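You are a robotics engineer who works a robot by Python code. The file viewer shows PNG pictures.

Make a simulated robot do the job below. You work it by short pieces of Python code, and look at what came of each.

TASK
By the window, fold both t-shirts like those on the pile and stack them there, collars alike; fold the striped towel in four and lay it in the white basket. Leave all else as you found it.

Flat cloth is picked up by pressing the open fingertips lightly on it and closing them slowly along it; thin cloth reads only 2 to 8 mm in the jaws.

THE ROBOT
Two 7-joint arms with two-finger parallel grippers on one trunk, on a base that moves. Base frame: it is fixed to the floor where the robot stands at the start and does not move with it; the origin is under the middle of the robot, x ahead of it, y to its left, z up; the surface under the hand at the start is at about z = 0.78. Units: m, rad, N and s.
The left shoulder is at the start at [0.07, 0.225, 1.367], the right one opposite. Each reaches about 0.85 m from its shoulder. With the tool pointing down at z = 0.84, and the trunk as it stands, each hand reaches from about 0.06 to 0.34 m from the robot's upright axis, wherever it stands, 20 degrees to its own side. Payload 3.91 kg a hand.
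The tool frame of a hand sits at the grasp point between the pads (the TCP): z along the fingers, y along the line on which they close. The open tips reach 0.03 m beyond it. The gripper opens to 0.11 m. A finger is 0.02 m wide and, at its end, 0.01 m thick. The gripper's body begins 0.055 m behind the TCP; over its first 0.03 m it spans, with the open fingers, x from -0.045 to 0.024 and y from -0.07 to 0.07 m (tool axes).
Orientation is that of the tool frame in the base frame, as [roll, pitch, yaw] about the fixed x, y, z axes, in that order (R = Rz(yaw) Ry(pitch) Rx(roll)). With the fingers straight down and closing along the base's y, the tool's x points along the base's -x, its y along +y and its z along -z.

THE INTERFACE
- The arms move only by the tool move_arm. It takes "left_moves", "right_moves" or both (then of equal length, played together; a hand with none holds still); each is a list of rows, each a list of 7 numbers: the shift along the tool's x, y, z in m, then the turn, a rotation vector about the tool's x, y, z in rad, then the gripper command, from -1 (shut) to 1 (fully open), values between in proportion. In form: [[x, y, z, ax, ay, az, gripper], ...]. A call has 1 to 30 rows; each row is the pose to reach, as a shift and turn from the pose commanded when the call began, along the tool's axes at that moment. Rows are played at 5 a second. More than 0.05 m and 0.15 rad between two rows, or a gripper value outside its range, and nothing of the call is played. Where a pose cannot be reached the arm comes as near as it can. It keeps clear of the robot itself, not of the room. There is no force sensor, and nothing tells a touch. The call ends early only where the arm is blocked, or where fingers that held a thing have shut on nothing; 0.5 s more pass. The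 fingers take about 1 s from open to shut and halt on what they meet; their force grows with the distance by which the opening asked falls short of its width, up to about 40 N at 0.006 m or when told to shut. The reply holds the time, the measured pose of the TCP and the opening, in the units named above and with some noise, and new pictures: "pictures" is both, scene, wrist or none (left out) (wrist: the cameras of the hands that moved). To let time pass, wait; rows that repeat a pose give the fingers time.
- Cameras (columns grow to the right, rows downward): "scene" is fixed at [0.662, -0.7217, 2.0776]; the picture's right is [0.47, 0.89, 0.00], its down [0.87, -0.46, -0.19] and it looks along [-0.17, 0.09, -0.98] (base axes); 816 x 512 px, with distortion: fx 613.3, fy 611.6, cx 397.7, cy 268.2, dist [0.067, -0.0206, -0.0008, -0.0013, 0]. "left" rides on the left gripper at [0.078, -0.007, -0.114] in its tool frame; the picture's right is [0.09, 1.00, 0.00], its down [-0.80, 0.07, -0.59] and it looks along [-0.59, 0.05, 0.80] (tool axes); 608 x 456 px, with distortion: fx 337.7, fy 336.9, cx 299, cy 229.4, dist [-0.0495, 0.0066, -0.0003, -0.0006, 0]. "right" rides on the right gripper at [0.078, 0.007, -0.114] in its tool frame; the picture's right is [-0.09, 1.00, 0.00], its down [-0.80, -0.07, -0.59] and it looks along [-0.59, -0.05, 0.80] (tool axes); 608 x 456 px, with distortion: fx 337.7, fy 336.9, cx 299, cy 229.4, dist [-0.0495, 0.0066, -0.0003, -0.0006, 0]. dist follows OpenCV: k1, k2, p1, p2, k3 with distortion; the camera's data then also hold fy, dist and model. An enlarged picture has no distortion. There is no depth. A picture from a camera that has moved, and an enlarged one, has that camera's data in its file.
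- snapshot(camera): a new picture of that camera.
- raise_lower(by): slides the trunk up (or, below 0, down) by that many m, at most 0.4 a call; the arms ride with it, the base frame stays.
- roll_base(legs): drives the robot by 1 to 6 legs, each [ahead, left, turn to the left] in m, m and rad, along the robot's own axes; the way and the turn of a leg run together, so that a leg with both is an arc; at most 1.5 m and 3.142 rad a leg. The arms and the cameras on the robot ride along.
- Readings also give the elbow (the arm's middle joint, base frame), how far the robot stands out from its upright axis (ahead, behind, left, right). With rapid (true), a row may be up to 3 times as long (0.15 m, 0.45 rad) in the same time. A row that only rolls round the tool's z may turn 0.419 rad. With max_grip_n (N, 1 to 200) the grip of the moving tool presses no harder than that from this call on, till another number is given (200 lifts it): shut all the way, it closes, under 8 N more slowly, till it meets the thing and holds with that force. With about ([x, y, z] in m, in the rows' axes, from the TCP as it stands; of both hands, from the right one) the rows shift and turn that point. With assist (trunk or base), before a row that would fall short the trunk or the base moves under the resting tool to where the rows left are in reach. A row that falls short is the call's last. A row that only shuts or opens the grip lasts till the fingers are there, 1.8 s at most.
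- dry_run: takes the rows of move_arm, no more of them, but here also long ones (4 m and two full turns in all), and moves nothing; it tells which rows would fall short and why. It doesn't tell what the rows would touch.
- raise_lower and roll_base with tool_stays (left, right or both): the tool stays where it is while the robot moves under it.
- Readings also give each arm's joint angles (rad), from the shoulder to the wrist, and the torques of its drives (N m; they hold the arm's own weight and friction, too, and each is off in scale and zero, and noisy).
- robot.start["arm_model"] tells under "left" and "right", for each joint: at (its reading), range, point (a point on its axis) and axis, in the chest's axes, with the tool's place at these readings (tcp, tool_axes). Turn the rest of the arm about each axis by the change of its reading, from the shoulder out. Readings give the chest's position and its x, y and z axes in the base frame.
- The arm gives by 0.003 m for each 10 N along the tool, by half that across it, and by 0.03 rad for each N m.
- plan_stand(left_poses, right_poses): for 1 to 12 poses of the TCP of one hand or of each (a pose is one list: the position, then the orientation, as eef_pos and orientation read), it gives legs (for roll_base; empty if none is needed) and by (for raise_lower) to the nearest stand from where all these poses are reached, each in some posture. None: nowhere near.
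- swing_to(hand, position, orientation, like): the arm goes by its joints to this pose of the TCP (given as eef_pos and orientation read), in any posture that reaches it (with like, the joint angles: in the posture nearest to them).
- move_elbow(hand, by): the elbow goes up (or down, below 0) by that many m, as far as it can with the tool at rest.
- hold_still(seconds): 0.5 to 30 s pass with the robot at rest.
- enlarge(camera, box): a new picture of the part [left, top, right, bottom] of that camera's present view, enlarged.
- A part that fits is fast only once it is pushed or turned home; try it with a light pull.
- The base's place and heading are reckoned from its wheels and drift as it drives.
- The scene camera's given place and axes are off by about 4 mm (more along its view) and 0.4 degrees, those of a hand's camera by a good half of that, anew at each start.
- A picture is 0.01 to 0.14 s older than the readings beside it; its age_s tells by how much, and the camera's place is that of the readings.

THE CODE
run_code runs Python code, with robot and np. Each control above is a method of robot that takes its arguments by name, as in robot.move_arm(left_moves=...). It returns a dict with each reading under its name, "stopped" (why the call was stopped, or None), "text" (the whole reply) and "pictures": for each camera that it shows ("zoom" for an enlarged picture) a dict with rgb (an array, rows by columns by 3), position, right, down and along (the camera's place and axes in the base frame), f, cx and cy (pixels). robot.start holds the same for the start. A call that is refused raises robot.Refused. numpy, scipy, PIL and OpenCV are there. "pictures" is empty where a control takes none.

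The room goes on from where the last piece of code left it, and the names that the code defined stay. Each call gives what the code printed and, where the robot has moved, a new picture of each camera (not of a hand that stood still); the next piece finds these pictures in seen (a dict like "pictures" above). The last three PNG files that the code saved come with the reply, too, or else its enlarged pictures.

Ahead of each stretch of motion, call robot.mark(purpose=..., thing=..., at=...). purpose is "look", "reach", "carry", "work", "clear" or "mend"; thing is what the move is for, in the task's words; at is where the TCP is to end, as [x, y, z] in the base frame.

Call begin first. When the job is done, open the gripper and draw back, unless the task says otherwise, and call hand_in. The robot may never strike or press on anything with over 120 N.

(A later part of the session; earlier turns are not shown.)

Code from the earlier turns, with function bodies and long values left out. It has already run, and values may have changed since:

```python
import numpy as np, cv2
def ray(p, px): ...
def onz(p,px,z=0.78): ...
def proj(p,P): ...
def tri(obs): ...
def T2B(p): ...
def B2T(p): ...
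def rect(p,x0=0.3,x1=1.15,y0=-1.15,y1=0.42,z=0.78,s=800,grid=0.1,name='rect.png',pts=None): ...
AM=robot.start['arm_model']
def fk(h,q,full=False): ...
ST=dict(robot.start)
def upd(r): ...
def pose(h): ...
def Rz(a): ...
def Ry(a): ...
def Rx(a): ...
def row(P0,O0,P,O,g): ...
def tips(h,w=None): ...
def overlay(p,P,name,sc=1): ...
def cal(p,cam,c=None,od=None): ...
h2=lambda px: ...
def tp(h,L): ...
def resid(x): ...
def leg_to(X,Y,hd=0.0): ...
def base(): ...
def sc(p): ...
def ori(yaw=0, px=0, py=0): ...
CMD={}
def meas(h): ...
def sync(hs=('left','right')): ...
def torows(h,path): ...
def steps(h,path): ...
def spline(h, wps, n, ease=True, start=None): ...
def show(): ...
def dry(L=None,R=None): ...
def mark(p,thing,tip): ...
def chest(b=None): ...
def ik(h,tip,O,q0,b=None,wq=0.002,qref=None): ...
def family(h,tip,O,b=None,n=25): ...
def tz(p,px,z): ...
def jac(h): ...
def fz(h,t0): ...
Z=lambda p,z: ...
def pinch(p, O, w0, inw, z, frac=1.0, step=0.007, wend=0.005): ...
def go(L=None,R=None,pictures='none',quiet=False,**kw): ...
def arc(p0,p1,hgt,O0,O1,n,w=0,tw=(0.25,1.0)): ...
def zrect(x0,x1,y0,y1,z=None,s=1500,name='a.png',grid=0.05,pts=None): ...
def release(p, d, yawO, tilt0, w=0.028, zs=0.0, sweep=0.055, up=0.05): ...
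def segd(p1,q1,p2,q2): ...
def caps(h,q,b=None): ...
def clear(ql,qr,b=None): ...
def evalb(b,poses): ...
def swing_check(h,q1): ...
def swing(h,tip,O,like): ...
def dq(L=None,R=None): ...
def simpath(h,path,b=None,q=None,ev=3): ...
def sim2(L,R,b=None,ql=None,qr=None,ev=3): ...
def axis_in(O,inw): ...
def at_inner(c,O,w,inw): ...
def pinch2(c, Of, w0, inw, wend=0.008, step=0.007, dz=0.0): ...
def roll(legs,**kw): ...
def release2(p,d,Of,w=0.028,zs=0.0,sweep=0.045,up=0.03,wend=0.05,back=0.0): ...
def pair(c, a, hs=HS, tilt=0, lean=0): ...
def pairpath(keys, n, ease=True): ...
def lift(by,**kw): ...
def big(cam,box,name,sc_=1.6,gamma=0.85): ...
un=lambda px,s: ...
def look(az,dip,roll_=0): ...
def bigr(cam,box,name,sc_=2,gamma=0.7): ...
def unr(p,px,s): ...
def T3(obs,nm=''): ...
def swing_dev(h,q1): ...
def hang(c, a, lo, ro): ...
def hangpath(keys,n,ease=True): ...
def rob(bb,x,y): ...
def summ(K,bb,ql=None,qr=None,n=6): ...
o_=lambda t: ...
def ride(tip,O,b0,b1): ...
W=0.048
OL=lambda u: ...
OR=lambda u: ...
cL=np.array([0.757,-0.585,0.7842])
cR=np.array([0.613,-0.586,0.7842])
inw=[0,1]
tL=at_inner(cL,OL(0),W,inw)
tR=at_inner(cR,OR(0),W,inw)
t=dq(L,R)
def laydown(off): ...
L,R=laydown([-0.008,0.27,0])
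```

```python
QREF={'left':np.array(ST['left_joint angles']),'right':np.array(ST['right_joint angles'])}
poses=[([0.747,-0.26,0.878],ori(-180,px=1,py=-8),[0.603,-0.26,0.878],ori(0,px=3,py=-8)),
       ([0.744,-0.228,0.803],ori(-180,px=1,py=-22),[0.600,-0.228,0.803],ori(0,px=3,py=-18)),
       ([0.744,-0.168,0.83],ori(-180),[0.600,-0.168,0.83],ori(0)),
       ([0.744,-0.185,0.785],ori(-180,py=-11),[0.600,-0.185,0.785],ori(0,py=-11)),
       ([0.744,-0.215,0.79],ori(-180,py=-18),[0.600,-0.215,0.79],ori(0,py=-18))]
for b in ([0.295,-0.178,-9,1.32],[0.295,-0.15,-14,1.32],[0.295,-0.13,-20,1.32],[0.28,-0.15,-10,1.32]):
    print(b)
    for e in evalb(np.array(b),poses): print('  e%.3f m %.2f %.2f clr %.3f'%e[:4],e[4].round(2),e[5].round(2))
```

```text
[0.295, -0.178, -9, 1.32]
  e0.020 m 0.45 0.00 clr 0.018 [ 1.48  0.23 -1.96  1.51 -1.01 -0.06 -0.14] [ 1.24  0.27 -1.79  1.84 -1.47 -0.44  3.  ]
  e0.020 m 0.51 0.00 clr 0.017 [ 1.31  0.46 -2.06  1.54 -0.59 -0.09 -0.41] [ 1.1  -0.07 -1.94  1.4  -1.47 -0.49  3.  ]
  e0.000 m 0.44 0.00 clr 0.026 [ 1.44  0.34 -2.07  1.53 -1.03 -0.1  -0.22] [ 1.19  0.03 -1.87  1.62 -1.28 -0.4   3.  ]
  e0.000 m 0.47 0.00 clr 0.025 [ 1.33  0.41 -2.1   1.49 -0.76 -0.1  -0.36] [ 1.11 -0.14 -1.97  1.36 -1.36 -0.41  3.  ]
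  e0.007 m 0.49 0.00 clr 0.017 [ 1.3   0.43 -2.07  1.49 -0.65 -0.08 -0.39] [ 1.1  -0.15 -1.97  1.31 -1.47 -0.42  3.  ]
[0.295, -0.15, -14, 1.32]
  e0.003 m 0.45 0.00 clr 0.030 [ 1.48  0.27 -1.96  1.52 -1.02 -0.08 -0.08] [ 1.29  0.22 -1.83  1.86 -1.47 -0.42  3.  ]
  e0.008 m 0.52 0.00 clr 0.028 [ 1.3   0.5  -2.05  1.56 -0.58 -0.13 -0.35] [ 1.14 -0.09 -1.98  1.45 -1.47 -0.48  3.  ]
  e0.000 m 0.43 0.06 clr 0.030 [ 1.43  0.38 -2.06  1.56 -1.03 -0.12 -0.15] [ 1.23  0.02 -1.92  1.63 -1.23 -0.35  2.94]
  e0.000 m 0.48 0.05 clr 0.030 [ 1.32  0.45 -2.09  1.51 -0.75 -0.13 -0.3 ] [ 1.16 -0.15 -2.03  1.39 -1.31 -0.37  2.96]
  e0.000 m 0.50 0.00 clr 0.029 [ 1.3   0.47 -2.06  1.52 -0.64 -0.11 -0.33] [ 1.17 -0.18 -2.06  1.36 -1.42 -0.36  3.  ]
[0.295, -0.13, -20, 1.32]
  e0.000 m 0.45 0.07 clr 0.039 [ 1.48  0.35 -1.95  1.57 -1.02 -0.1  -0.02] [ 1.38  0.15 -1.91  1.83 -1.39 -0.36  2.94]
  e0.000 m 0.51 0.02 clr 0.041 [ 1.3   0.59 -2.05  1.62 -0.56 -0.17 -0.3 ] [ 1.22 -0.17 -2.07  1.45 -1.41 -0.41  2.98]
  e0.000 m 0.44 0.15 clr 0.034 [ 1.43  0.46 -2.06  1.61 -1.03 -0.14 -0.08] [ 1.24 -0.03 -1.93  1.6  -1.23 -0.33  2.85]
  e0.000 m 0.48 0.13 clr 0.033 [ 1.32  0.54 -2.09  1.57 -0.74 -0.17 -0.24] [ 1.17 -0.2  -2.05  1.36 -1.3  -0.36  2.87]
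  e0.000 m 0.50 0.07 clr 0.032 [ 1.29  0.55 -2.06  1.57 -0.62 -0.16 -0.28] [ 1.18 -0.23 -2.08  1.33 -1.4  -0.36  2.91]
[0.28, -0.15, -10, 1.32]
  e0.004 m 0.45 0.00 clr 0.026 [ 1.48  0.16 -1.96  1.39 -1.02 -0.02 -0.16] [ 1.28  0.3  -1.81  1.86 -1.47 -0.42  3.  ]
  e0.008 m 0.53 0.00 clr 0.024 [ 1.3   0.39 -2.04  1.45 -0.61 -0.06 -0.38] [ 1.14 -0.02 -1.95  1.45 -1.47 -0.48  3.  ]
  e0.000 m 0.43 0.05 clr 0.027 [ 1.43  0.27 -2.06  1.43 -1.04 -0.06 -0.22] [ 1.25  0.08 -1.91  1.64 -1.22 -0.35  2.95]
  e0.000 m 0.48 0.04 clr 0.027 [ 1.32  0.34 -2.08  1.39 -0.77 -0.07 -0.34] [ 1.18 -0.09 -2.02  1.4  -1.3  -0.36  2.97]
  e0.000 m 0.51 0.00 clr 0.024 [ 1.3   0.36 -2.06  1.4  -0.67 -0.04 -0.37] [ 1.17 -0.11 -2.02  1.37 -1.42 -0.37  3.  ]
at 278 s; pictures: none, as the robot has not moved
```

```python
b=base(); r=roll([leg_to(b[0]-0.008,b[1]+0.275,b[2])])
```

```text
stopped None base [  0.2923  -0.178  -19.6887   1.3202]
left tip [ 0.7486 -0.2582  0.8782] err mm [0. 0. 0.] rot [0. 0. 0.] w 0.0045 q [1.499, 0.518, -1.983, 1.728, -0.997, -0.147, -0.047] tq [17.06, 0.24, 7.71, -0.07, 0.36, -0.16, -0.17] elb [0.74 0.04 1.29]
right tip [ 0.6058 -0.2613  0.8775] err mm [0. 0. 0.] rot [0. 0. 0.] w 0.006 q [1.354, -0.007, -1.894, 1.747, -1.426, -0.342, 3.014] tq [16.05, -1.42, 5.17, 1.85, -0.27, 0.09, -0.01] elb [ 0.57 -0.49  1.25]
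at 284 s; pictures: scene, right, left
```

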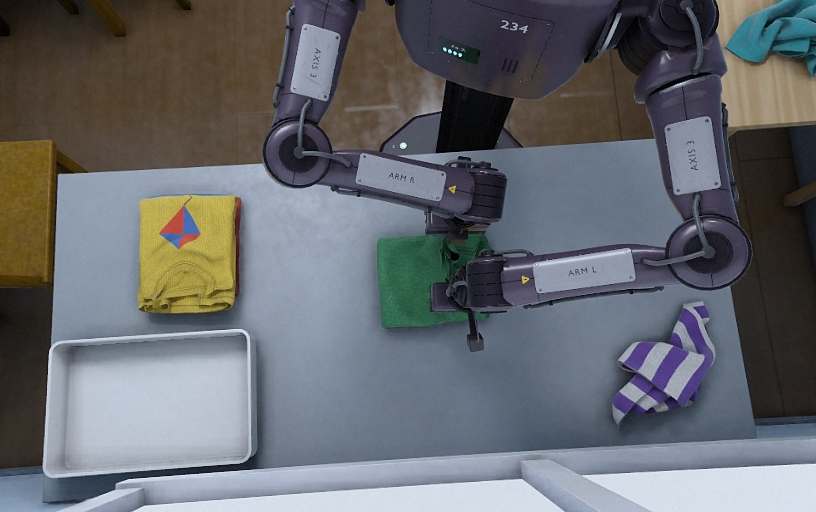

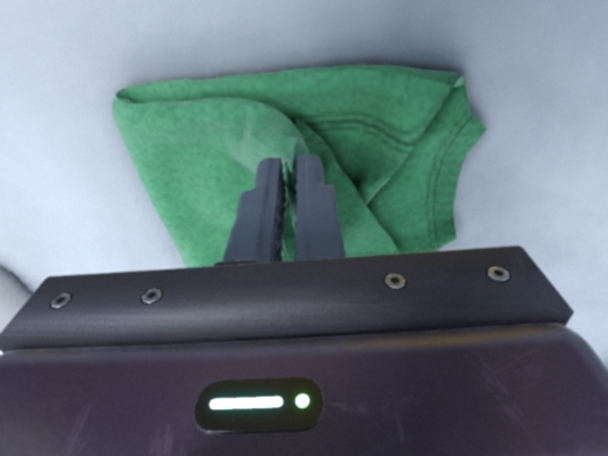

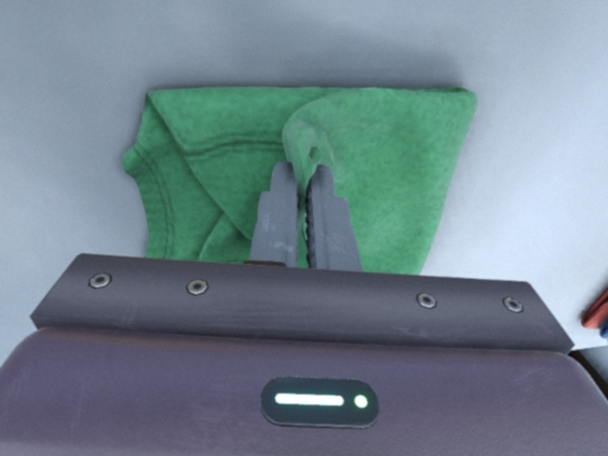

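```python
pl=cal(seen['left'],'left'); pr=cal(seen['right'],'right')
for n_,px,z in [('far shoulder',(148,92),0.787),('far tip',(122,162),0.783),('fold far',(475,95),0.79),('fold mid',(422,274),0.79)]: print('L',n_,tz(pl,px,z).round(4))
for n_,px,z in [('near shoulder',(464,76),0.787),('near tip',(485,127),0.783),('far tip',(455,237),0.783),('fold near',(113,98),0.79),('fold mid',(186,266),0.79)]: print('R',n_,tz(pr,px,z).round(4))
p=zrect(0.42,0.82,-0.95,-0.1,s=1300)
```

```text
L far shoulder [[ 0.7624 -0.1707  0.787 ]]
L far tip [[ 0.7117 -0.1447  0.783 ]]
L fold far [[ 0.7758 -0.3942  0.79  ]]
L fold mid [[ 0.5994 -0.4109  0.79  ]]
R near shoulder [[ 0.5898 -0.1648  0.787 ]]
R near tip [[ 0.6247 -0.1432  0.783 ]]
R far tip [[ 0.7235 -0.1435  0.783 ]]
R fold near [[ 0.5914 -0.4008  0.79  ]]
R fold mid [[ 0.7626 -0.3985  0.79  ]]
at 288 s; pictures: a.png
```

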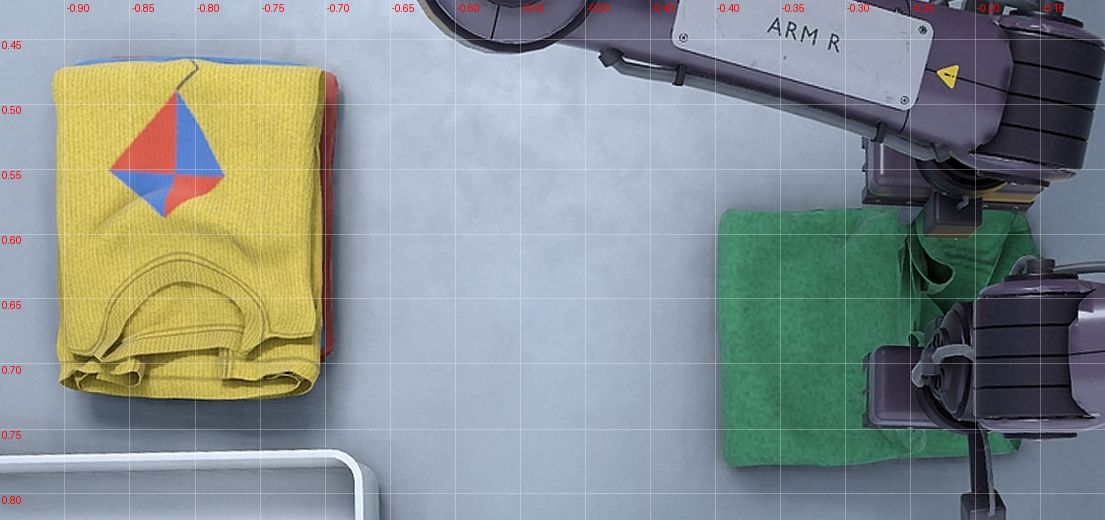

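```python
L=spline('left',[(0.5,[0.744,-0.238,0.838],ori(-180,px=1,py=-17),0),(1,[0.742,-0.235,0.804],ori(-180,px=1,py=-22),0)],8)
R=spline('right',[(0.5,[0.601,-0.235,0.838],ori(0,px=3,py=-11),0),(1,[0.599,-0.231,0.804],ori(0,px=3,py=-14),0)],8)
L2=release2(L[-1][0],[0,1],lambda k: ori(-180,px=1,py=-22*k),zs=0.0,sweep=0.04,up=0.035,wend=0.062)
R2=release2(R[-1][0],[0,1],lambda k: ori(0,px=3,py=-14*k),zs=0.0,sweep=0.04,up=0.035,wend=0.062)
t=dq(L+L2,R+R2); print(t); sim2(L+L2,R+R2,ev=3)
if 'every row' in t:
    go(L,R,quiet=True); mark('clear','green t-shirt',L2[-1][0]); go(L2,R2)
```

```text
every row is in reach
[ 1.48  0.54 -1.99  1.7  -0.95 -0.14 -0.09] e0.000 [ 1.34 -0.03 -1.91  1.69 -1.41 -0.34  2.99] e0.000 clr 0.041
[ 1.4   0.67 -2.04  1.74 -0.72 -0.18 -0.25] e0.000 [ 1.27 -0.15 -1.97  1.55 -1.4  -0.37  3.  ] e0.000 clr 0.045
[ 1.32  0.7  -2.07  1.7  -0.57 -0.17 -0.35] e0.000 [ 1.21 -0.22 -2.03  1.43 -1.38 -0.39  2.98] e0.000 clr 0.045
[ 1.34  0.61 -2.07  1.65 -0.7  -0.19 -0.27] e0.000 [ 1.21 -0.16 -2.03  1.48 -1.29 -0.4   2.93] e0.000 clr 0.043
[ 1.38  0.5  -2.08  1.6  -0.91 -0.19 -0.15] e0.000 [ 1.21 -0.1  -2.    1.53 -1.18 -0.4   2.87] e0.000 clr 0.041
[ 1.43  0.56 -2.09  1.68 -0.99 -0.19 -0.13] e0.000 [ 1.22 -0.15 -1.96  1.52 -1.21 -0.38  2.9 ] e0.000 clr 0.041
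[ 1.46  0.57 -2.08  1.71 -1.02 -0.18 -0.11] e0.000 [ 1.24 -0.13 -1.93  1.57 -1.24 -0.37  2.93] e0.000 clr 0.041
left tip [ 0.7426 -0.1812  0.8387] err mm [ 0.6  1.8 -0.3] rot [-0.001 -0.002 -0.001] w 0.0625 q [1.45, 0.583, -2.058, 1.74, -1.035, -0.211, -0.098] tq [15.03, -0.61, 7.34, 0.19, 0.01, -0.13, -0.09] elb [0.73 0.06 1.28]
right tip [ 0.5992 -0.177   0.8394] err mm [0.2 2.  0.4] rot [-0.004  0.001 -0.003] w 0.0622 q [1.21, -0.126, -1.899, 1.583, -1.285, -0.415, 2.943] tq [15.75, -2.0, 4.8, 2.79, 0.01, -0.06, -0.05] elb [ 0.56 -0.45  1.21]
at 294 s; pictures: scene, right, left
```

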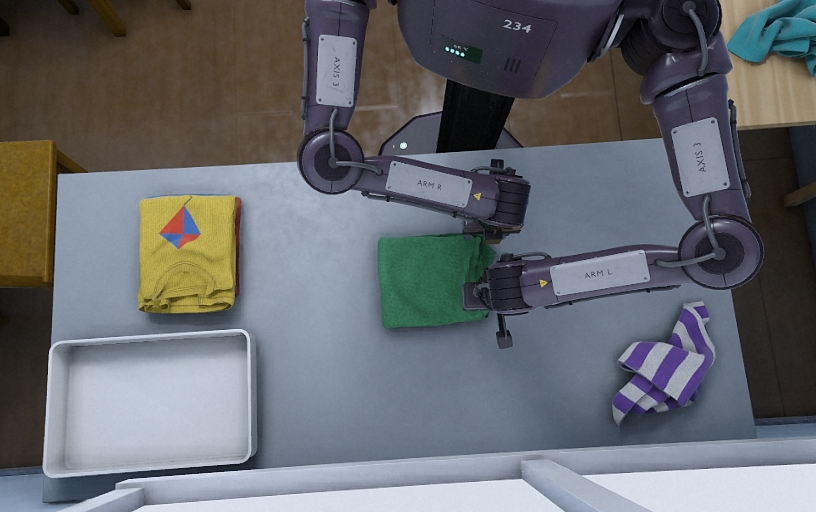

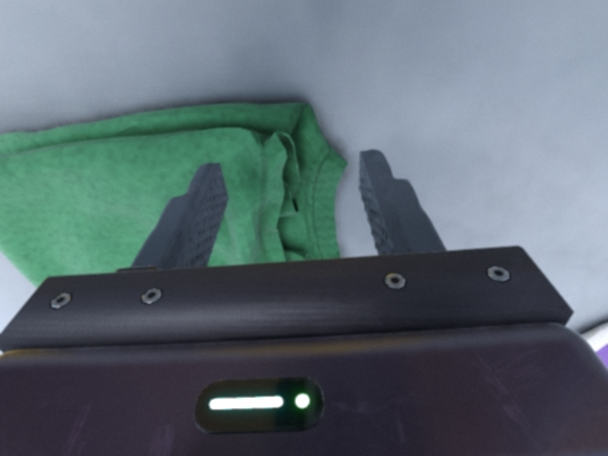

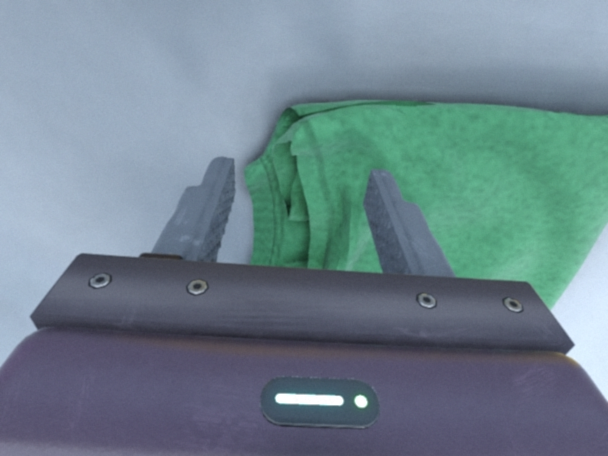

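```python
pl=cal(seen['left'],'left'); pr=cal(seen['right'],'right')
for n_,px,z in [('far shoulder',(290,107),0.787),('far tip',(244,169),0.783),('shoulder mid',(270,143),0.784),('hem corner',(297,127),0.797),('hem',(300,170),0.797),('hem',(309,240),0.797),('edge',(430,101),0.792)]: print('L',n_,tz(pl,px,z).round(4))
for n_,px,z in [('near shoulder',(307,102),0.787),('near tip',(347,164),0.783),('shoulder mid',(325,140),0.784),('hem corner',(283,132),0.797),('hem',(282,200),0.797),('edge bottom',(200,104),0.785),('edge top',(220,128),0.797)]: print('R',n_,tz(pr,px,z).round(4))
big('left',[200,70,440,250],'a.png',1.4);big('right',[170,70,410,250],'b.png',1.4)
p=zrect(0.52,0.84,-0.45,-0.1,s=2500,name='c.png')
```

```text
L far shoulder [[ 0.7625 -0.1733  0.787 ]]
L far tip [[ 0.7195 -0.1469  0.783 ]]
L shoulder mid [[ 0.7389 -0.1628  0.784 ]]
L hem corner [[ 0.7547 -0.1779  0.797 ]]
L hem [[ 0.7288 -0.182   0.797 ]]
L hem [[ 0.6767 -0.1932  0.797 ]]
L edge [[ 0.7747 -0.2496  0.792 ]]
R near shoulder [[ 0.5834 -0.1675  0.787 ]]
R near tip [[ 0.6269 -0.145   0.783 ]]
R shoulder mid [[ 0.6085 -0.1584  0.784 ]]
R hem corner [[ 0.5954 -0.1822  0.797 ]]
R hem [[ 0.6412 -0.1885  0.797 ]]
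R edge bottom [[ 0.5792 -0.228   0.785 ]]
R edge top [[ 0.5896 -0.2167  0.797 ]]
at 294 s; pictures: a.png, b.png, c.png
```

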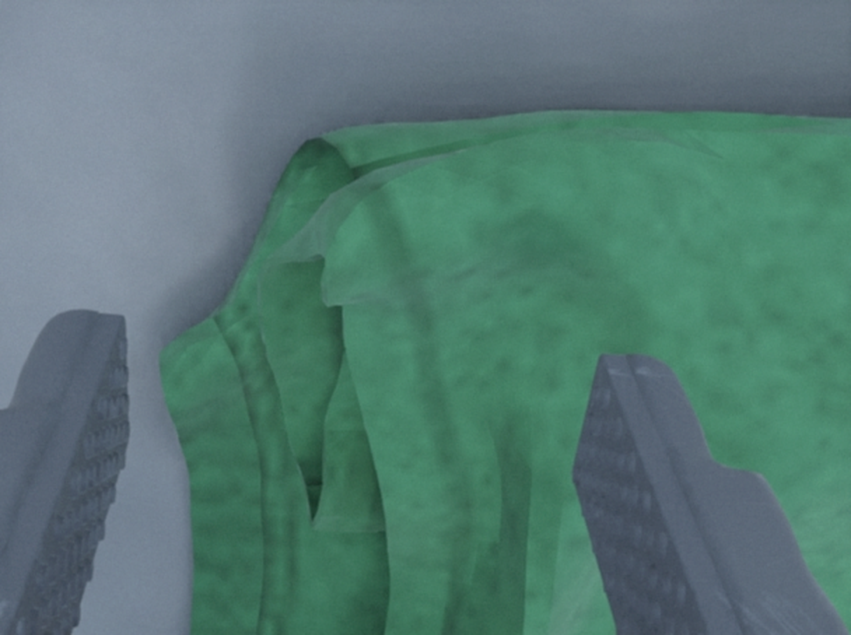

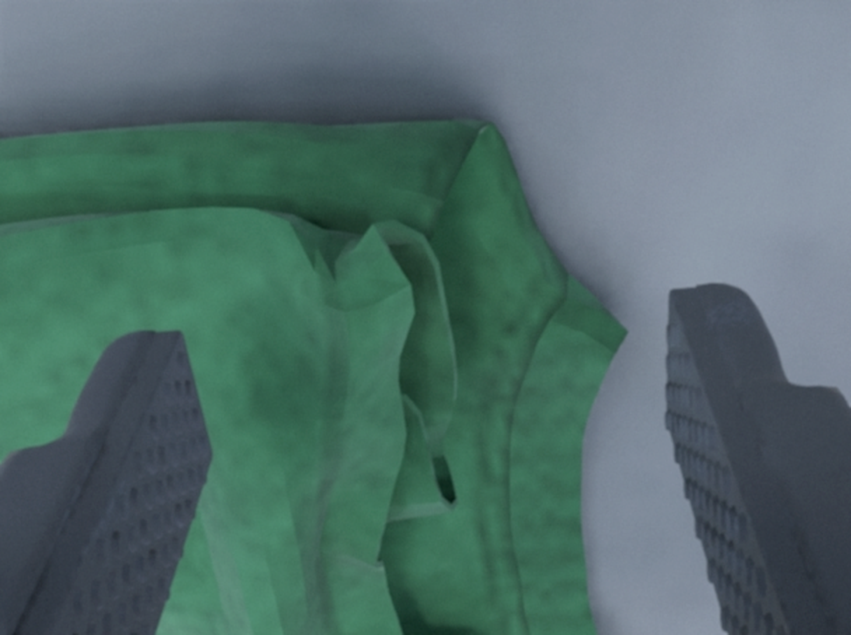

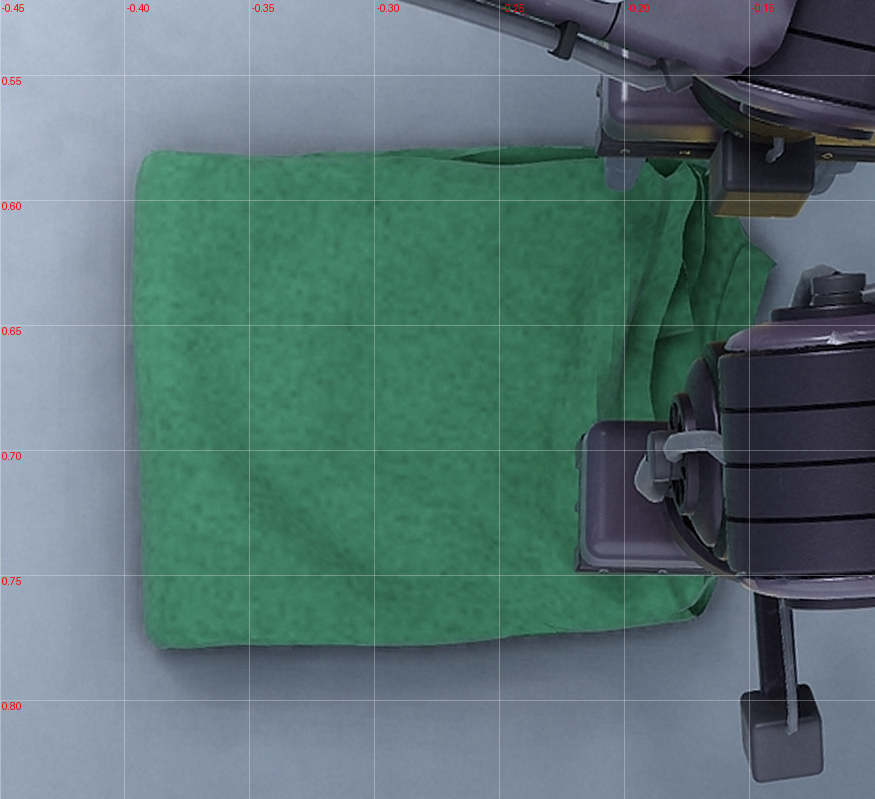

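```python
W=0.062; inw=[0,-1]
OL=lambda u: ori(-180,px=1,py=-11-7*u); OR=lambda u: ori(0,px=2,py=-11-7*u)
cL=np.array([0.744,-0.219,0.791]); cR=np.array([0.600,-0.217,0.791])
def regrasp(off=np.zeros(3)):
    tL=at_inner(cL-off,OL(0),W,inw); tR=at_inner(cR-off,OR(0),W,inw)
    L=spline('left',[(0.6,tL+[0,0,0.016],OL(0),W),(1,tL,OL(0),W)],7)+pinch2(cL-off,OL,W,inw,wend=0.010)
    R=spline('right',[(0.6,tR+[0,0,0.016],OR(0),W),(1,tR,OR(0),W)],7)+pinch2(cR-off,OR,W,inw,wend=0.010)
    return L,R
L,R=regrasp(); print(L[6][0],R[6][0],L[-1][0],R[-1][0]); print(dq(L,R))
L,R=regrasp(np.array([0,0.035,0])); print(dq(L,R))
L,R=regrasp(np.array([0,0.05,0])); print(dq(L,R))
```

```text
[ 0.7441 -0.1886  0.7851] [ 0.6002 -0.1866  0.7851] [ 0.744  -0.2142  0.7895] [ 0.6001 -0.2122  0.7895]
right hand would fall short: row 13, 14, 15, 16, 17 (row 13: the arm would meet the robot's body; short by 0.005 m and 0.035 rad; another posture of the arm reaches the last pose; with assist the robot looks for a place from which the rows are in reach)
every row is in reach
every row is in reach
at 294 s; pictures: scene
```

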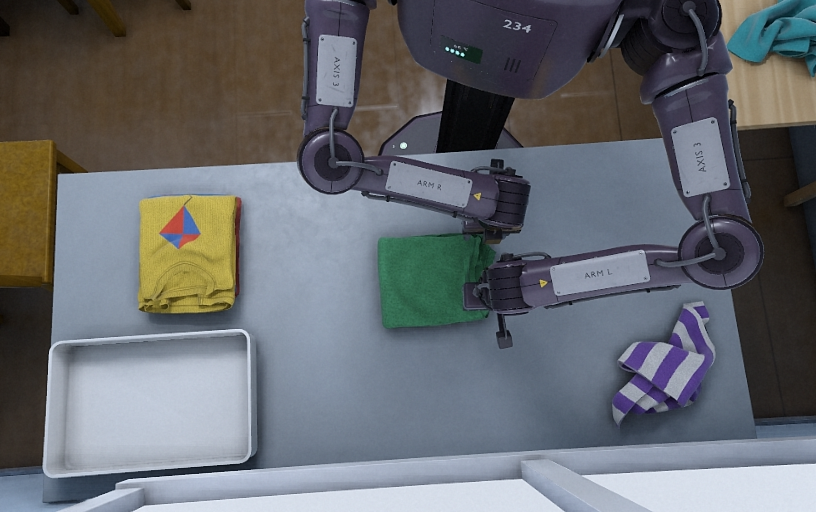

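```python
OL=lambda u: ori(-180,px=1,py=-11-5*u); OR=lambda u: ori(0,px=2,py=-11-4*u)
def regrasp(off=np.zeros(3)):
    tL=at_inner(cL-off,OL(0),W,inw); tR=at_inner(cR-off,OR(0),W,inw)
    L=spline('left',[(0.6,tL+[0,0,0.016],OL(0),W),(1,tL,OL(0),W)],7)+pinch2(cL-off,OL,W,inw,wend=0.010,dz=-0.001)
    R=spline('right',[(0.6,tR+[0,0,0.016],OR(0),W),(1,tR,OR(0),W)],7)+pinch2(cR-off,OR,W,inw,wend=0.010,dz=-0.001)
    return L,R
L,R=regrasp(); print(dq(L,R))
ql,qr=sim2(L,R,ev=8)
b=base(); b2=b.copy(); b2[3]=1.43
ce=rob(b,0.30,-0.02); print(ce)
keys=[[0,0.672,-0.213,0.8985,-90,15.5,0,0.072],[0.25,0.655,-0.27,0.965,-86,7,4,0.072],[0.5,0.62,-0.30,1.03,-68,3,8,0.072],[1,ce[0],ce[1],1.07,-20,0,6,0.072]]
L2,R2=pairpath(keys,26); ql,qr=sim2(L2,R2,b2,ql,qr,ev=3)
```

```text
every row is in reach
[ 1.43  0.59 -2.06  1.72 -0.98 -0.21 -0.14] e0.000 [ 1.2  -0.15 -1.92  1.54 -1.29 -0.41  2.94] e0.000 clr 0.039
[ 1.32  0.67 -2.11  1.66 -0.69 -0.21 -0.32] e0.000 [ 1.11 -0.32 -2.03  1.26 -1.34 -0.41  2.91] e0.000 clr 0.036
[ 1.3   0.67 -2.09  1.66 -0.62 -0.2  -0.34] e0.000 [ 1.12 -0.31 -2.04  1.27 -1.39 -0.41  2.94] e0.000 clr 0.035
[ 0.5746 -0.298 ]
[ 1.32  0.64 -2.07  1.65 -0.69 -0.17 -0.3 ] e0.000 [ 1.14 -0.27 -2.02  1.31 -1.4  -0.39  2.93] e0.000 clr 0.034
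[ 1.37  0.55 -2.03  1.64 -0.83 -0.15 -0.18] e0.000 [ 1.21 -0.11 -1.98  1.55 -1.39 -0.42  2.95] e0.000 clr 0.045
[ 1.42  0.47 -1.98  1.64 -0.97 -0.1  -0.03] e0.000 [ 1.28  0.05 -1.95  1.79 -1.37 -0.45  2.94] e0.000 clr 0.058
[ 1.46  0.43 -1.91  1.68 -1.1  -0.05  0.17] e0.000 [ 1.37  0.23 -1.92  2.04 -1.35 -0.48  2.87] e0.000 clr 0.078
[ 1.49  0.47 -1.84  1.8  -1.18 -0.04  0.46] e0.000 [ 1.44  0.43 -1.91  2.25 -1.31 -0.48  2.63] e0.000 clr 0.095
[ 1.49  0.52 -1.8   1.93 -1.23 -0.08  0.75] e0.000 [ 1.49  0.55 -1.9   2.33 -1.26 -0.42  2.36] e0.000 clr 0.090
[ 1.49  0.55 -1.77  2.05 -1.27 -0.11  1.05] e0.000 [ 1.53  0.65 -1.89  2.36 -1.23 -0.34  2.08] e0.000 clr 0.080
[ 1.48  0.56 -1.75  2.15 -1.3  -0.16  1.33] e0.000 [ 1.57  0.69 -1.88  2.35 -1.23 -0.26  1.84] e0.000 clr 0.070
[ 1.48  0.55 -1.74  2.22 -1.33 -0.2   1.58] e0.000 [ 1.59  0.69 -1.88  2.33 -1.23 -0.2   1.65] e0.000 clr 0.062
[ 1.47  0.54 -1.74  2.23 -1.34 -0.21  1.65] e0.000 [ 1.59  0.69 -1.88  2.32 -1.23 -0.19  1.59] e0.000 clr 0.060
at 294 s; pictures: scene
```

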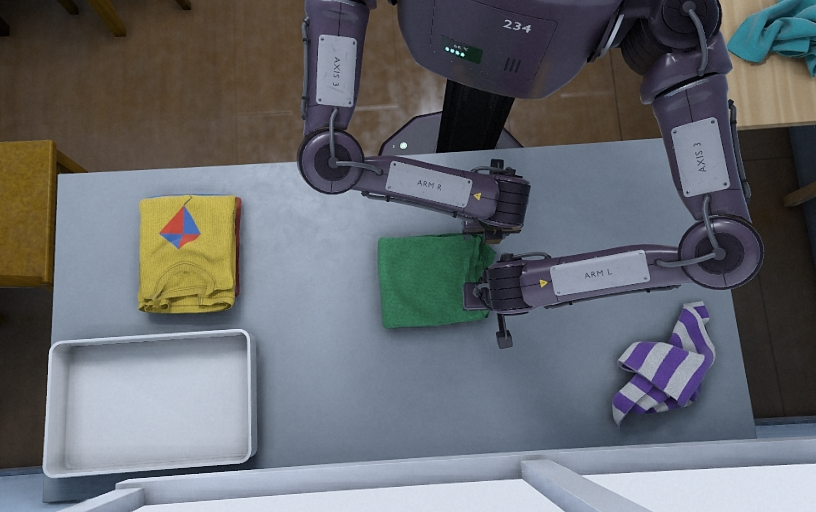

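```python
mark('reach','green t-shirt',L[-1][0]); go(L,R)
```

```text
left tip [ 0.7437 -0.2125  0.79  ] err mm [-0.3  1.7  1.3] rot [ 0.002  0.001 -0.001] w 0.0075 q [1.306, 0.679, -2.086, 1.674, -0.628, -0.206, -0.339] tq [14.08, -0.48, 6.74, 0.35, 0.6, -0.12, -0.12] elb [0.72 0.1  1.25]
right tip [ 0.6003 -0.2098  0.7904] err mm [0.3 2.3 1.6] rot [-0.002  0.002 -0.001] w 0.008 q [1.089, -0.297, -1.997, 1.258, -1.435, -0.463, 2.923] tq [13.59, -2.87, 3.5, 1.63, -0.58, 0.1, -0.09] elb [ 0.55 -0.4   1.18]
at 298 s; pictures: scene, right, left
```

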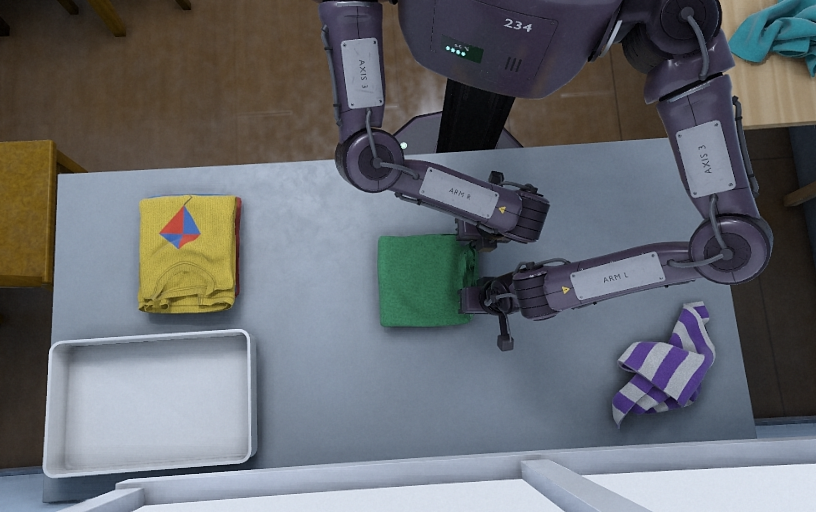

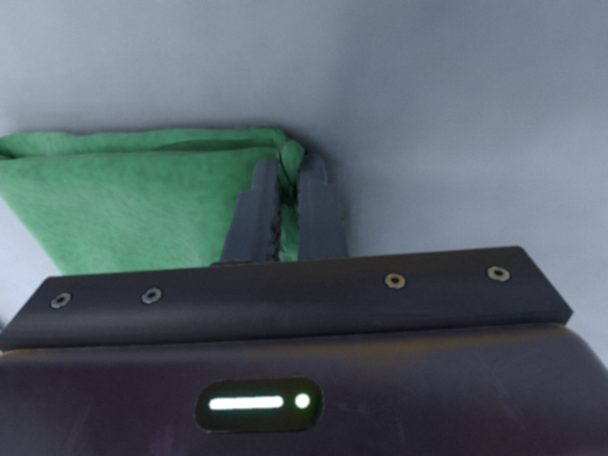

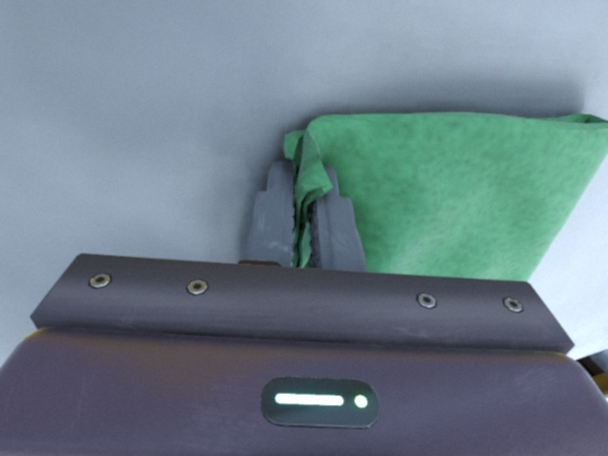

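```python
mark('carry','green t-shirt',[0.66,-0.80,0.86])
lift(1.43-base()[3])
c0=(CMD['left'][0]+CMD['right'][0])/2; print(c0,ST['left_grip_width'],ST['right_grip_width'])
keys=[[0,c0[0],c0[1],c0[2],-90,15.5,0,0.072],[0.25,0.655,-0.265,0.965,-86,7,2,0.072],[0.5,0.62,-0.30,1.03,-68,3,4,0.072],[1,ce[0],ce[1],1.072,-19.7,0,4,0.073]]
L2,R2=pairpath(keys,24); t=dq(L2,R2); print(t, steps('left',L2),steps('right',R2))
if 'every row' in t and min(ST['left_grip_width'],ST['right_grip_width'])>0.005: go(L2,R2)
```

```text
stopped None base [  0.2981  -0.1798 -19.3449   1.4304]
[ 0.6723 -0.2115  0.8971] 0.007 0.0073
every row is in reach (np.float64(0.017264639295105307), 0.07798289670918669) (np.float64(0.021285892120483155), 0.0788651385409812)
left tip [ 0.5979 -0.2295  1.0725] err mm [-1.3 -0.2  0.5] rot [-0.007  0.001 -0.002] w 0.0067 q [1.63, 0.483, -1.873, 2.257, -1.25, -0.148, 1.735] tq [13.71, -0.37, 7.37, 0.58, 0.03, 0.01, -0.06] elb [0.74 0.03 1.44]
right tip [ 0.5491 -0.3665  1.0723] err mm [-0.9  0.3  0.3] rot [0.    0.    0.001] w 0.007 q [1.73, 0.606, -1.988, 2.328, -1.173, -0.134, 1.663] tq [15.23, -0.1, 4.25, 0.64, 0.05, 0.05, -0.06] elb [ 0.47 -0.65  1.46]
at 306 s; pictures: scene, right, left
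```

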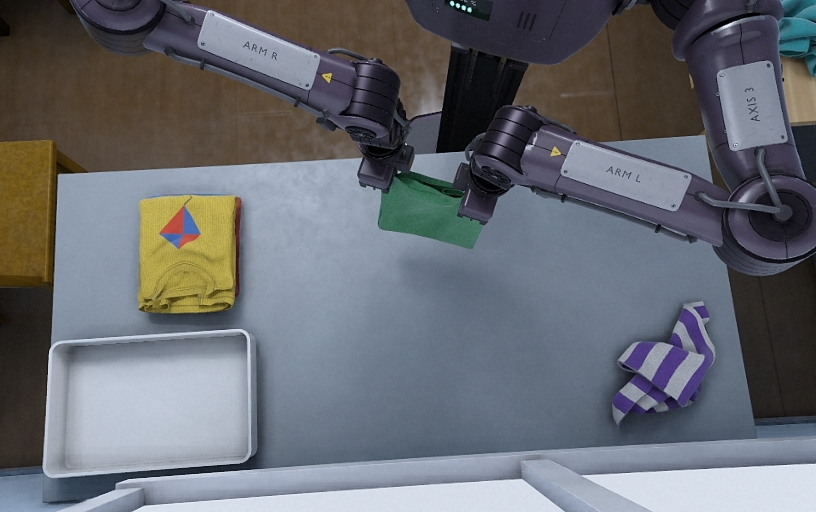

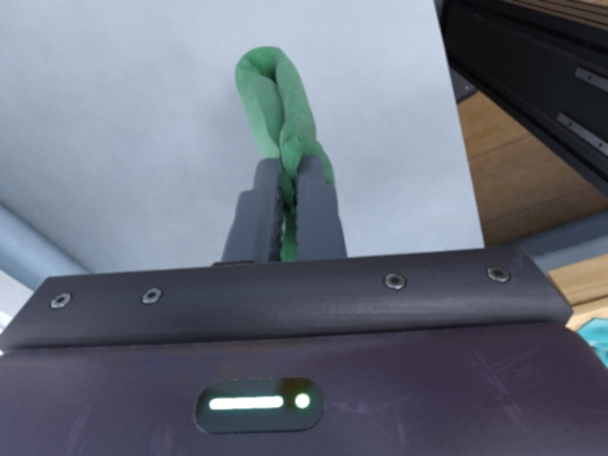

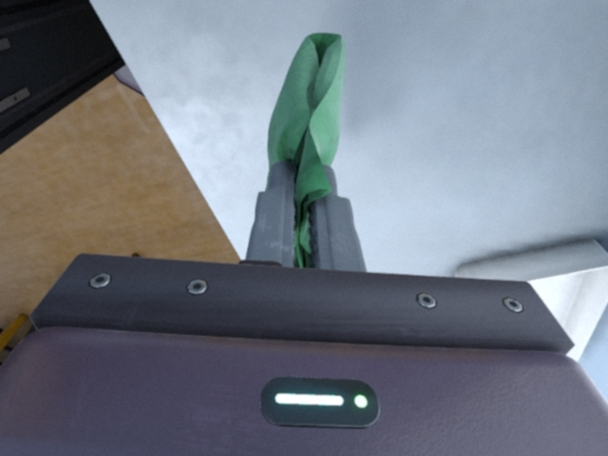

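```python
pl=cal(seen['left'],'left'); pr=cal(seen['right'],'right'); ps=sc(seen['scene'])
print(T3([(pl,(324,35)),(ps,(474,248))]) if False else '')
for p,px,ps_px in [(pl,(324,36),(474,247)),(pr,(263,49),(380,228))]:
    for z in (0.86,0.875,0.89,0.905): print(z,tz(p,px,z).round(3),tz(ps,ps_px,z).round(3))
```

```text
0.86 [[ 0.624 -0.214  0.86 ]] [[ 0.628 -0.197  0.86 ]]
0.875 [[ 0.624 -0.211  0.875]] [[ 0.632 -0.199  0.875]]
0.89 [[ 0.624 -0.208  0.89 ]] [[ 0.635 -0.201  0.89 ]]
0.905 [[ 0.623 -0.205  0.905]] [[ 0.638 -0.203  0.905]]
0.86 [[ 0.57  -0.386  0.86 ]] [[ 0.58  -0.387  0.86 ]]
0.875 [[ 0.567 -0.388  0.875]] [[ 0.583 -0.387  0.875]]
0.89 [[ 0.565 -0.39   0.89 ]] [[ 0.587 -0.386  0.89 ]]
0.905 [[ 0.562 -0.393  0.905]] [[ 0.591 -0.386  0.905]]
at 306 s; pictures: none, as the robot has not moved
```

```python
r=roll([leg_to(0.22,-0.77,0)])
```

```text
stopped None base [ 0.2169 -0.7522 -0.8957  1.4282]
left tip [ 0.5202 -0.7028  1.0727] err mm [0. 0. 0.] rot [0. 0. 0.] w 0.0067 q [1.632, 0.485, -1.871, 2.257, -1.25, -0.148, 1.735] tq [12.97, -1.18, 7.01, 0.18, 0.15, -0.05, -0.05] elb [ 0.57 -0.41  1.44]
right tip [ 0.5177 -0.8486  1.0726] err mm [0. 0. 0.] rot [0. 0. 0.] w 0.007 q [1.731, 0.607, -1.988, 2.33, -1.173, -0.134, 1.663] tq [15.95, 0.59, 4.06, 1.13, 0.04, 0.0, -0.04] elb [ 0.54 -1.14  1.46]
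at 310 s; pictures: scene, right, left
```

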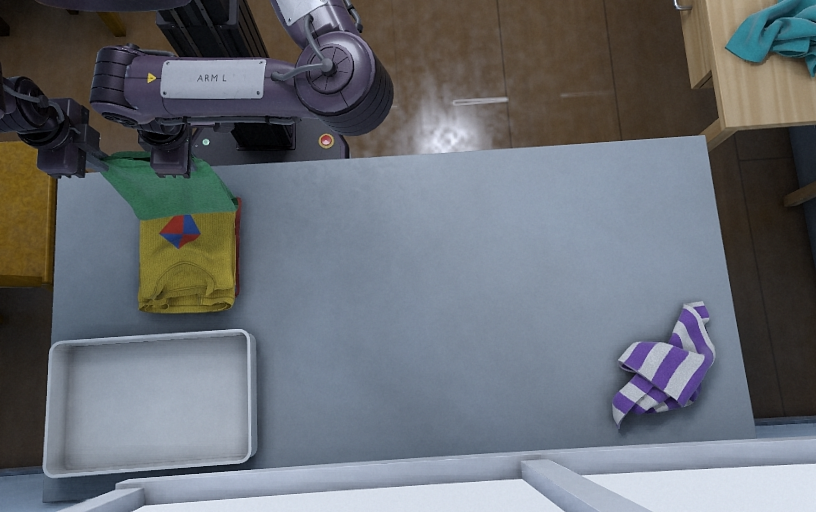

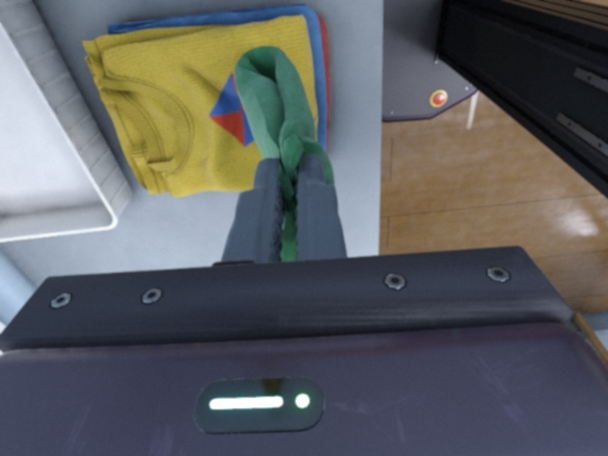

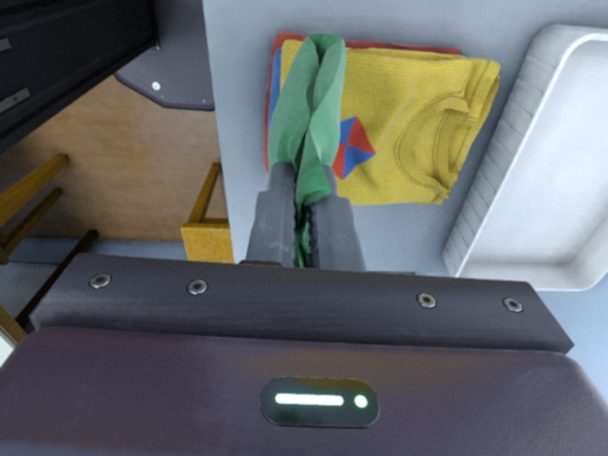

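```python
pl=cal(seen['left'],'left'); pr=cal(seen['right'],'right'); ps=sc(seen['scene'])
T3([(pr,(210,116)),(pl,(376,153))],'kite tip')
T3([(pr,(245,146)),(pl,(355,117))],'kite +Y')
T3([(pr,(232,73)),(pl,(340,180))],'kite -Y')
T3([(pr,(152,194)),(pl,(499,63))],'far +Y')
T3([(pr,(83,42)),(pl,(442,203))],'far -Y')
for z in (0.81,0.82,0.83): print(z,'near+Y',tz(pl,(283,41),z).round(3),'near-Y',tz(pr,(304,15),z).round(3))
print('red',tz(pl,(276,35),0.785).round(3),tz(pl,(462,49),0.785).round(3),tz(pr,(325,20),0.785).round(3),'blue',tz(pr,(108,27),0.80).round(3),tz(pr,(308,5),0.8).round(3))
big('right',[70,0,350,210],'a.png',1.6);big('left',[250,10,530,220],'b.png',1.6);big('scene',[90,130,270,330],'c.png',1.6)
```

```text
kite tip [ 0.6143 -0.799   0.8522] [array([-1.7,  0.4]), array([-1.6, -0.3])]
kite +Y [ 0.5832 -0.7588  0.8501] [array([-0.8,  0.1]), array([-0.8, -0.1])]
kite -Y [ 0.5793 -0.84    0.8516] [array([-0.5,  0.1]), array([-0.4, -0.1])]
far +Y [ 0.7276 -0.6941  0.8311] [array([-1.1,  0.4]), array([-1.4, -0.3])]
far -Y [ 0.7324 -0.8821  0.8256] [array([-2.5,  0.6]), array([-1.7, -0.6])]
0.81 near+Y [[ 0.501 -0.698  0.81 ]] near-Y [[ 0.502 -0.877  0.81 ]]
0.82 near+Y [[ 0.501 -0.696  0.82 ]] near-Y [[ 0.502 -0.879  0.82 ]]
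0.83 near+Y [[ 0.502 -0.694  0.83 ]] near-Y [[ 0.502 -0.88   0.83 ]]
red [[ 0.492 -0.697  0.785]] [[ 0.706 -0.694  0.785]] [[ 0.479 -0.867  0.785]] blue [[ 0.71  -0.889  0.8  ]] [[ 0.497 -0.885  0.8  ]]
at 311 s; pictures: a.png, b.png, c.png
```

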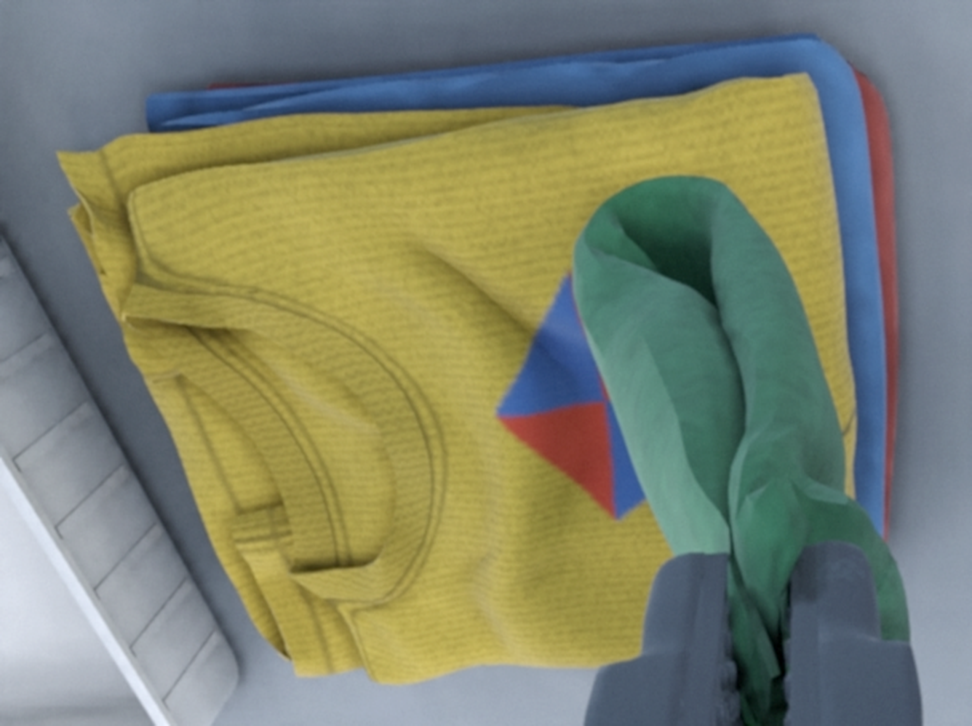

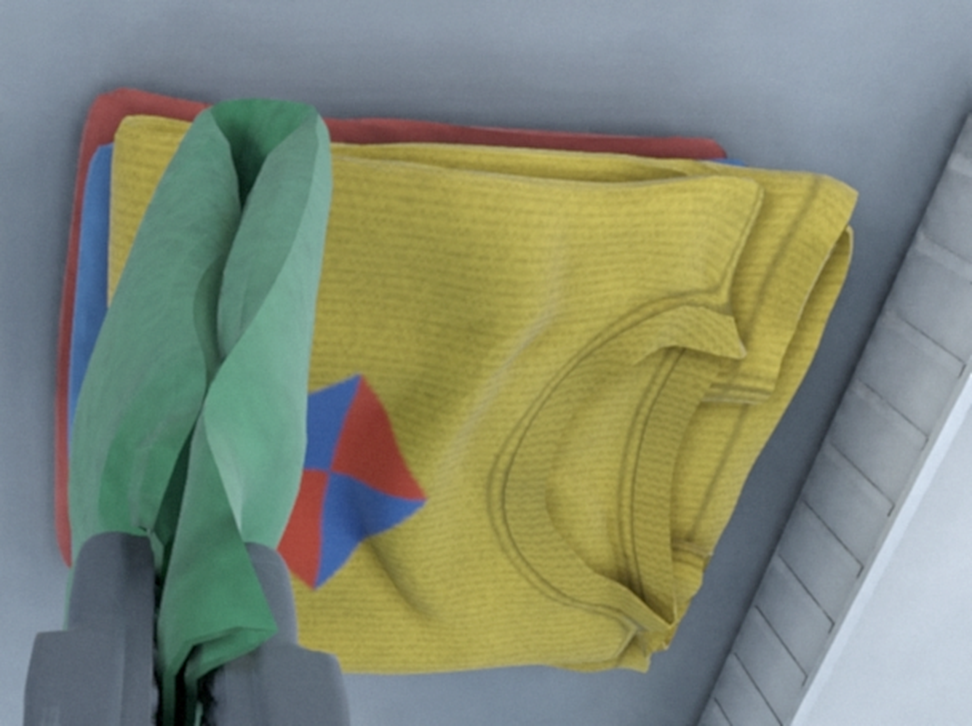

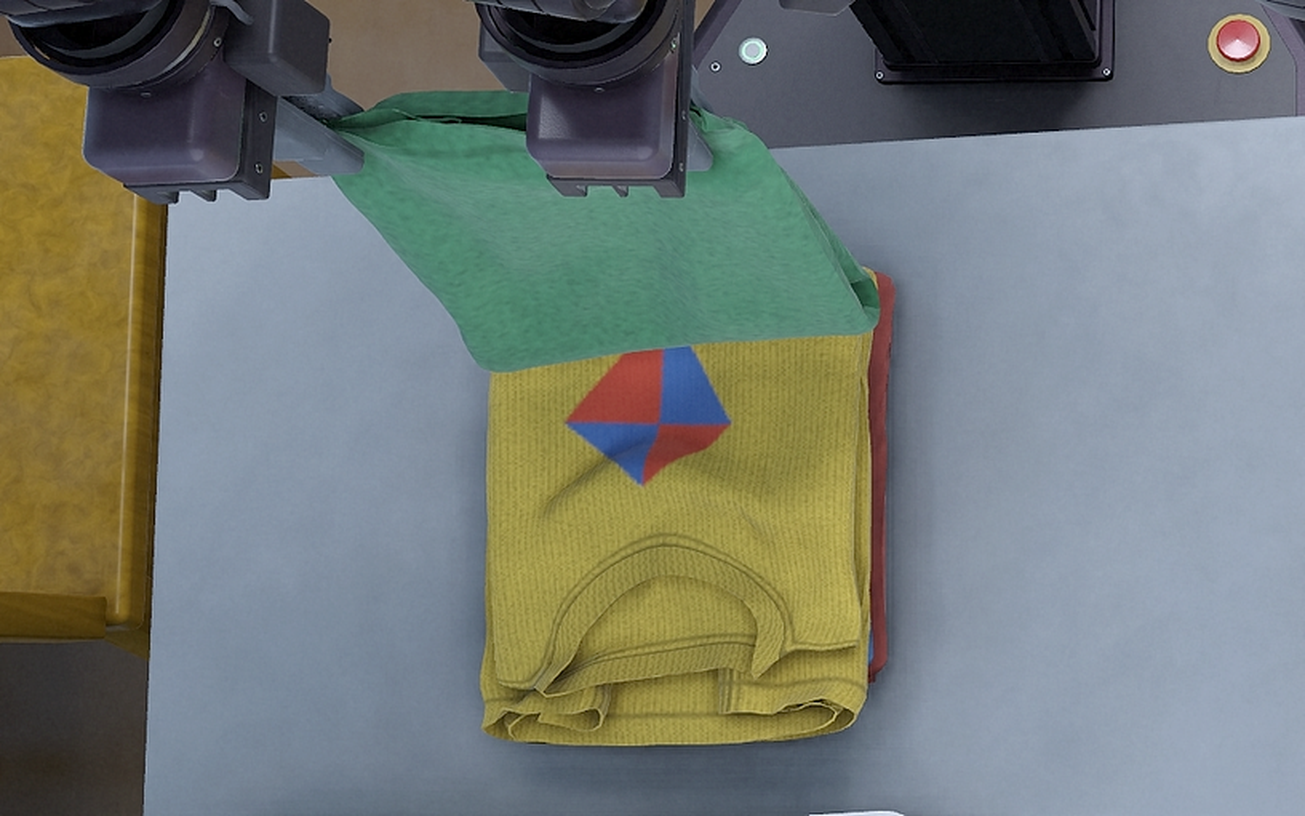

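```python
print(tz(ps,(179,250),0.852).round(4),tz(ps,(200,235),0.85).round(4),tz(ps,(159,234),0.852).round(4))
c0=(CMD['left'][0]+CMD['right'][0])/2; YC=-0.795; HS0=0.073
def laykeys(T):
    return [[0,c0[0],c0[1],c0[2],-0.9,0,4,HS0],[0.17,0.478,YC+0.003,1.058,0,0,4,HS0],[0.3,0.480,YC,1.026,0,-2,3,HS0],[0.47,0.540,YC,1.010,0,-0.25*T,2,HS0],[0.66,0.604,YC,0.974,0,-0.6*T,1,HS0],[0.83,0.648,YC,0.924,0,-0.85*T,0,HS0],[1,0.672,YC,0.869,0,-T,0,HS0]]
for T in (25,32,40):
    L,R=pairpath(laykeys(T),28); print(T,dq(L,R)); sim2(L,R,ev=9)
```

```text
[[ 0.6061 -0.798   0.852 ]] [[ 0.5758 -0.7569  0.85  ]] [[ 0.5707 -0.8389  0.852 ]]
25 every row is in reach
[ 1.62  0.47 -1.87  2.25 -1.26 -0.15  1.76] e0.000 [ 1.72  0.62 -2.    2.33 -1.17 -0.14  1.66] e0.000 clr 0.047
[ 1.5   0.35 -1.95  2.16 -1.21 -0.24  1.78] e0.000 [ 1.61  0.62 -2.1   2.3  -1.1  -0.26  1.57] e0.000 clr 0.038
[ 1.45  0.18 -2.05  1.36 -1.16  0.27  1.21] e0.000 [ 1.52  0.34 -2.15  1.48 -1.1   0.28  1.12] e0.000 clr 0.024
[ 1.16 -0.28 -2.57  0.4  -1.04  0.91  0.95] e0.004 [ 1.28 -0.1  -2.57  0.67 -0.92  0.84  0.97] e0.000 clr -0.014
32 left hand would fall short: row 24, 25, 26, 27, 28 (row 24: the arm would meet the other arm; short by 0.012 m and 0.017 rad; another posture of the arm reaches the last pose; with assist the robot looks for a place from which the rows are in reach)
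right hand would fall short: row 26, 27, 28 (row 26: joint 3 at its end (1 is at the shoulder); short by 0.006 m and 0.0 rad; another posture of the arm reaches the last pose; with assist the robot looks for a place from which the rows are in reach)
[ 1.62  0.47 -1.87  2.25 -1.26 -0.15  1.76] e0.000 [ 1.72  0.62 -2.    2.33 -1.17 -0.14  1.66] e0.000 clr 0.047
[ 1.5   0.35 -1.95  2.16 -1.21 -0.24  1.78] e0.000 [ 1.61  0.62 -2.1   2.3  -1.1  -0.25  1.57] e0.000 clr 0.038
[ 1.45  0.13 -2.08  1.25 -1.18  0.4   1.16] e0.000 [ 1.51  0.29 -2.17  1.38 -1.13  0.4   1.07] e0.000 clr 0.025
[ 1.18 -0.26 -2.57  0.42 -1.06  0.98  0.93] e0.028 [ 1.17 -0.17 -2.57  0.42 -1.13  0.97  0.74] e0.020 clr -0.012
40 left hand would fall short: row 22, 23, 24, 25, 26, 27, 28 (row 22: the arm would meet the other arm; short by 0.014 m and 0.035 rad; the last pose is in reach with the trunk moved by -0.05 m; with assist the robot looks for a place from which the rows are in reach)
right hand would fall short: row 23, 24, 25, 26, 27, 28 (row 23: joint 3 at its end (1 is at the shoulder); short by 0.005 m and 0.0 rad; the last pose is in reach with the trunk moved by -0.05 m; with assist the robot looks for a place from which the rows are in reach)
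[ 1.62  0.47 -1.87  2.25 -1.26 -0.15  1.76] e0.000 [ 1.72  0.62 -2.    2.33 -1.17 -0.14  1.66] e0.000 clr 0.047
[ 1.5   0.35 -1.95  2.16 -1.21 -0.23  1.78] e0.000 [ 1.61  0.62 -2.1   2.3  -1.1  -0.25  1.57] e0.000 clr 0.038
[ 1.45  0.05 -2.16  1.12 -1.19  0.57  1.1 ] e0.000 [ 1.51  0.21 -2.23  1.25 -1.15  0.56  1.01] e0.000 clr 0.016
[ 1.19 -0.24 -2.57  0.47 -1.07  1.05  0.92] e0.056 [ 1.19 -0.15 -2.57  0.46 -1.17  1.02  0.72] e0.050 clr 0.002
at 311 s; pictures: scene
```

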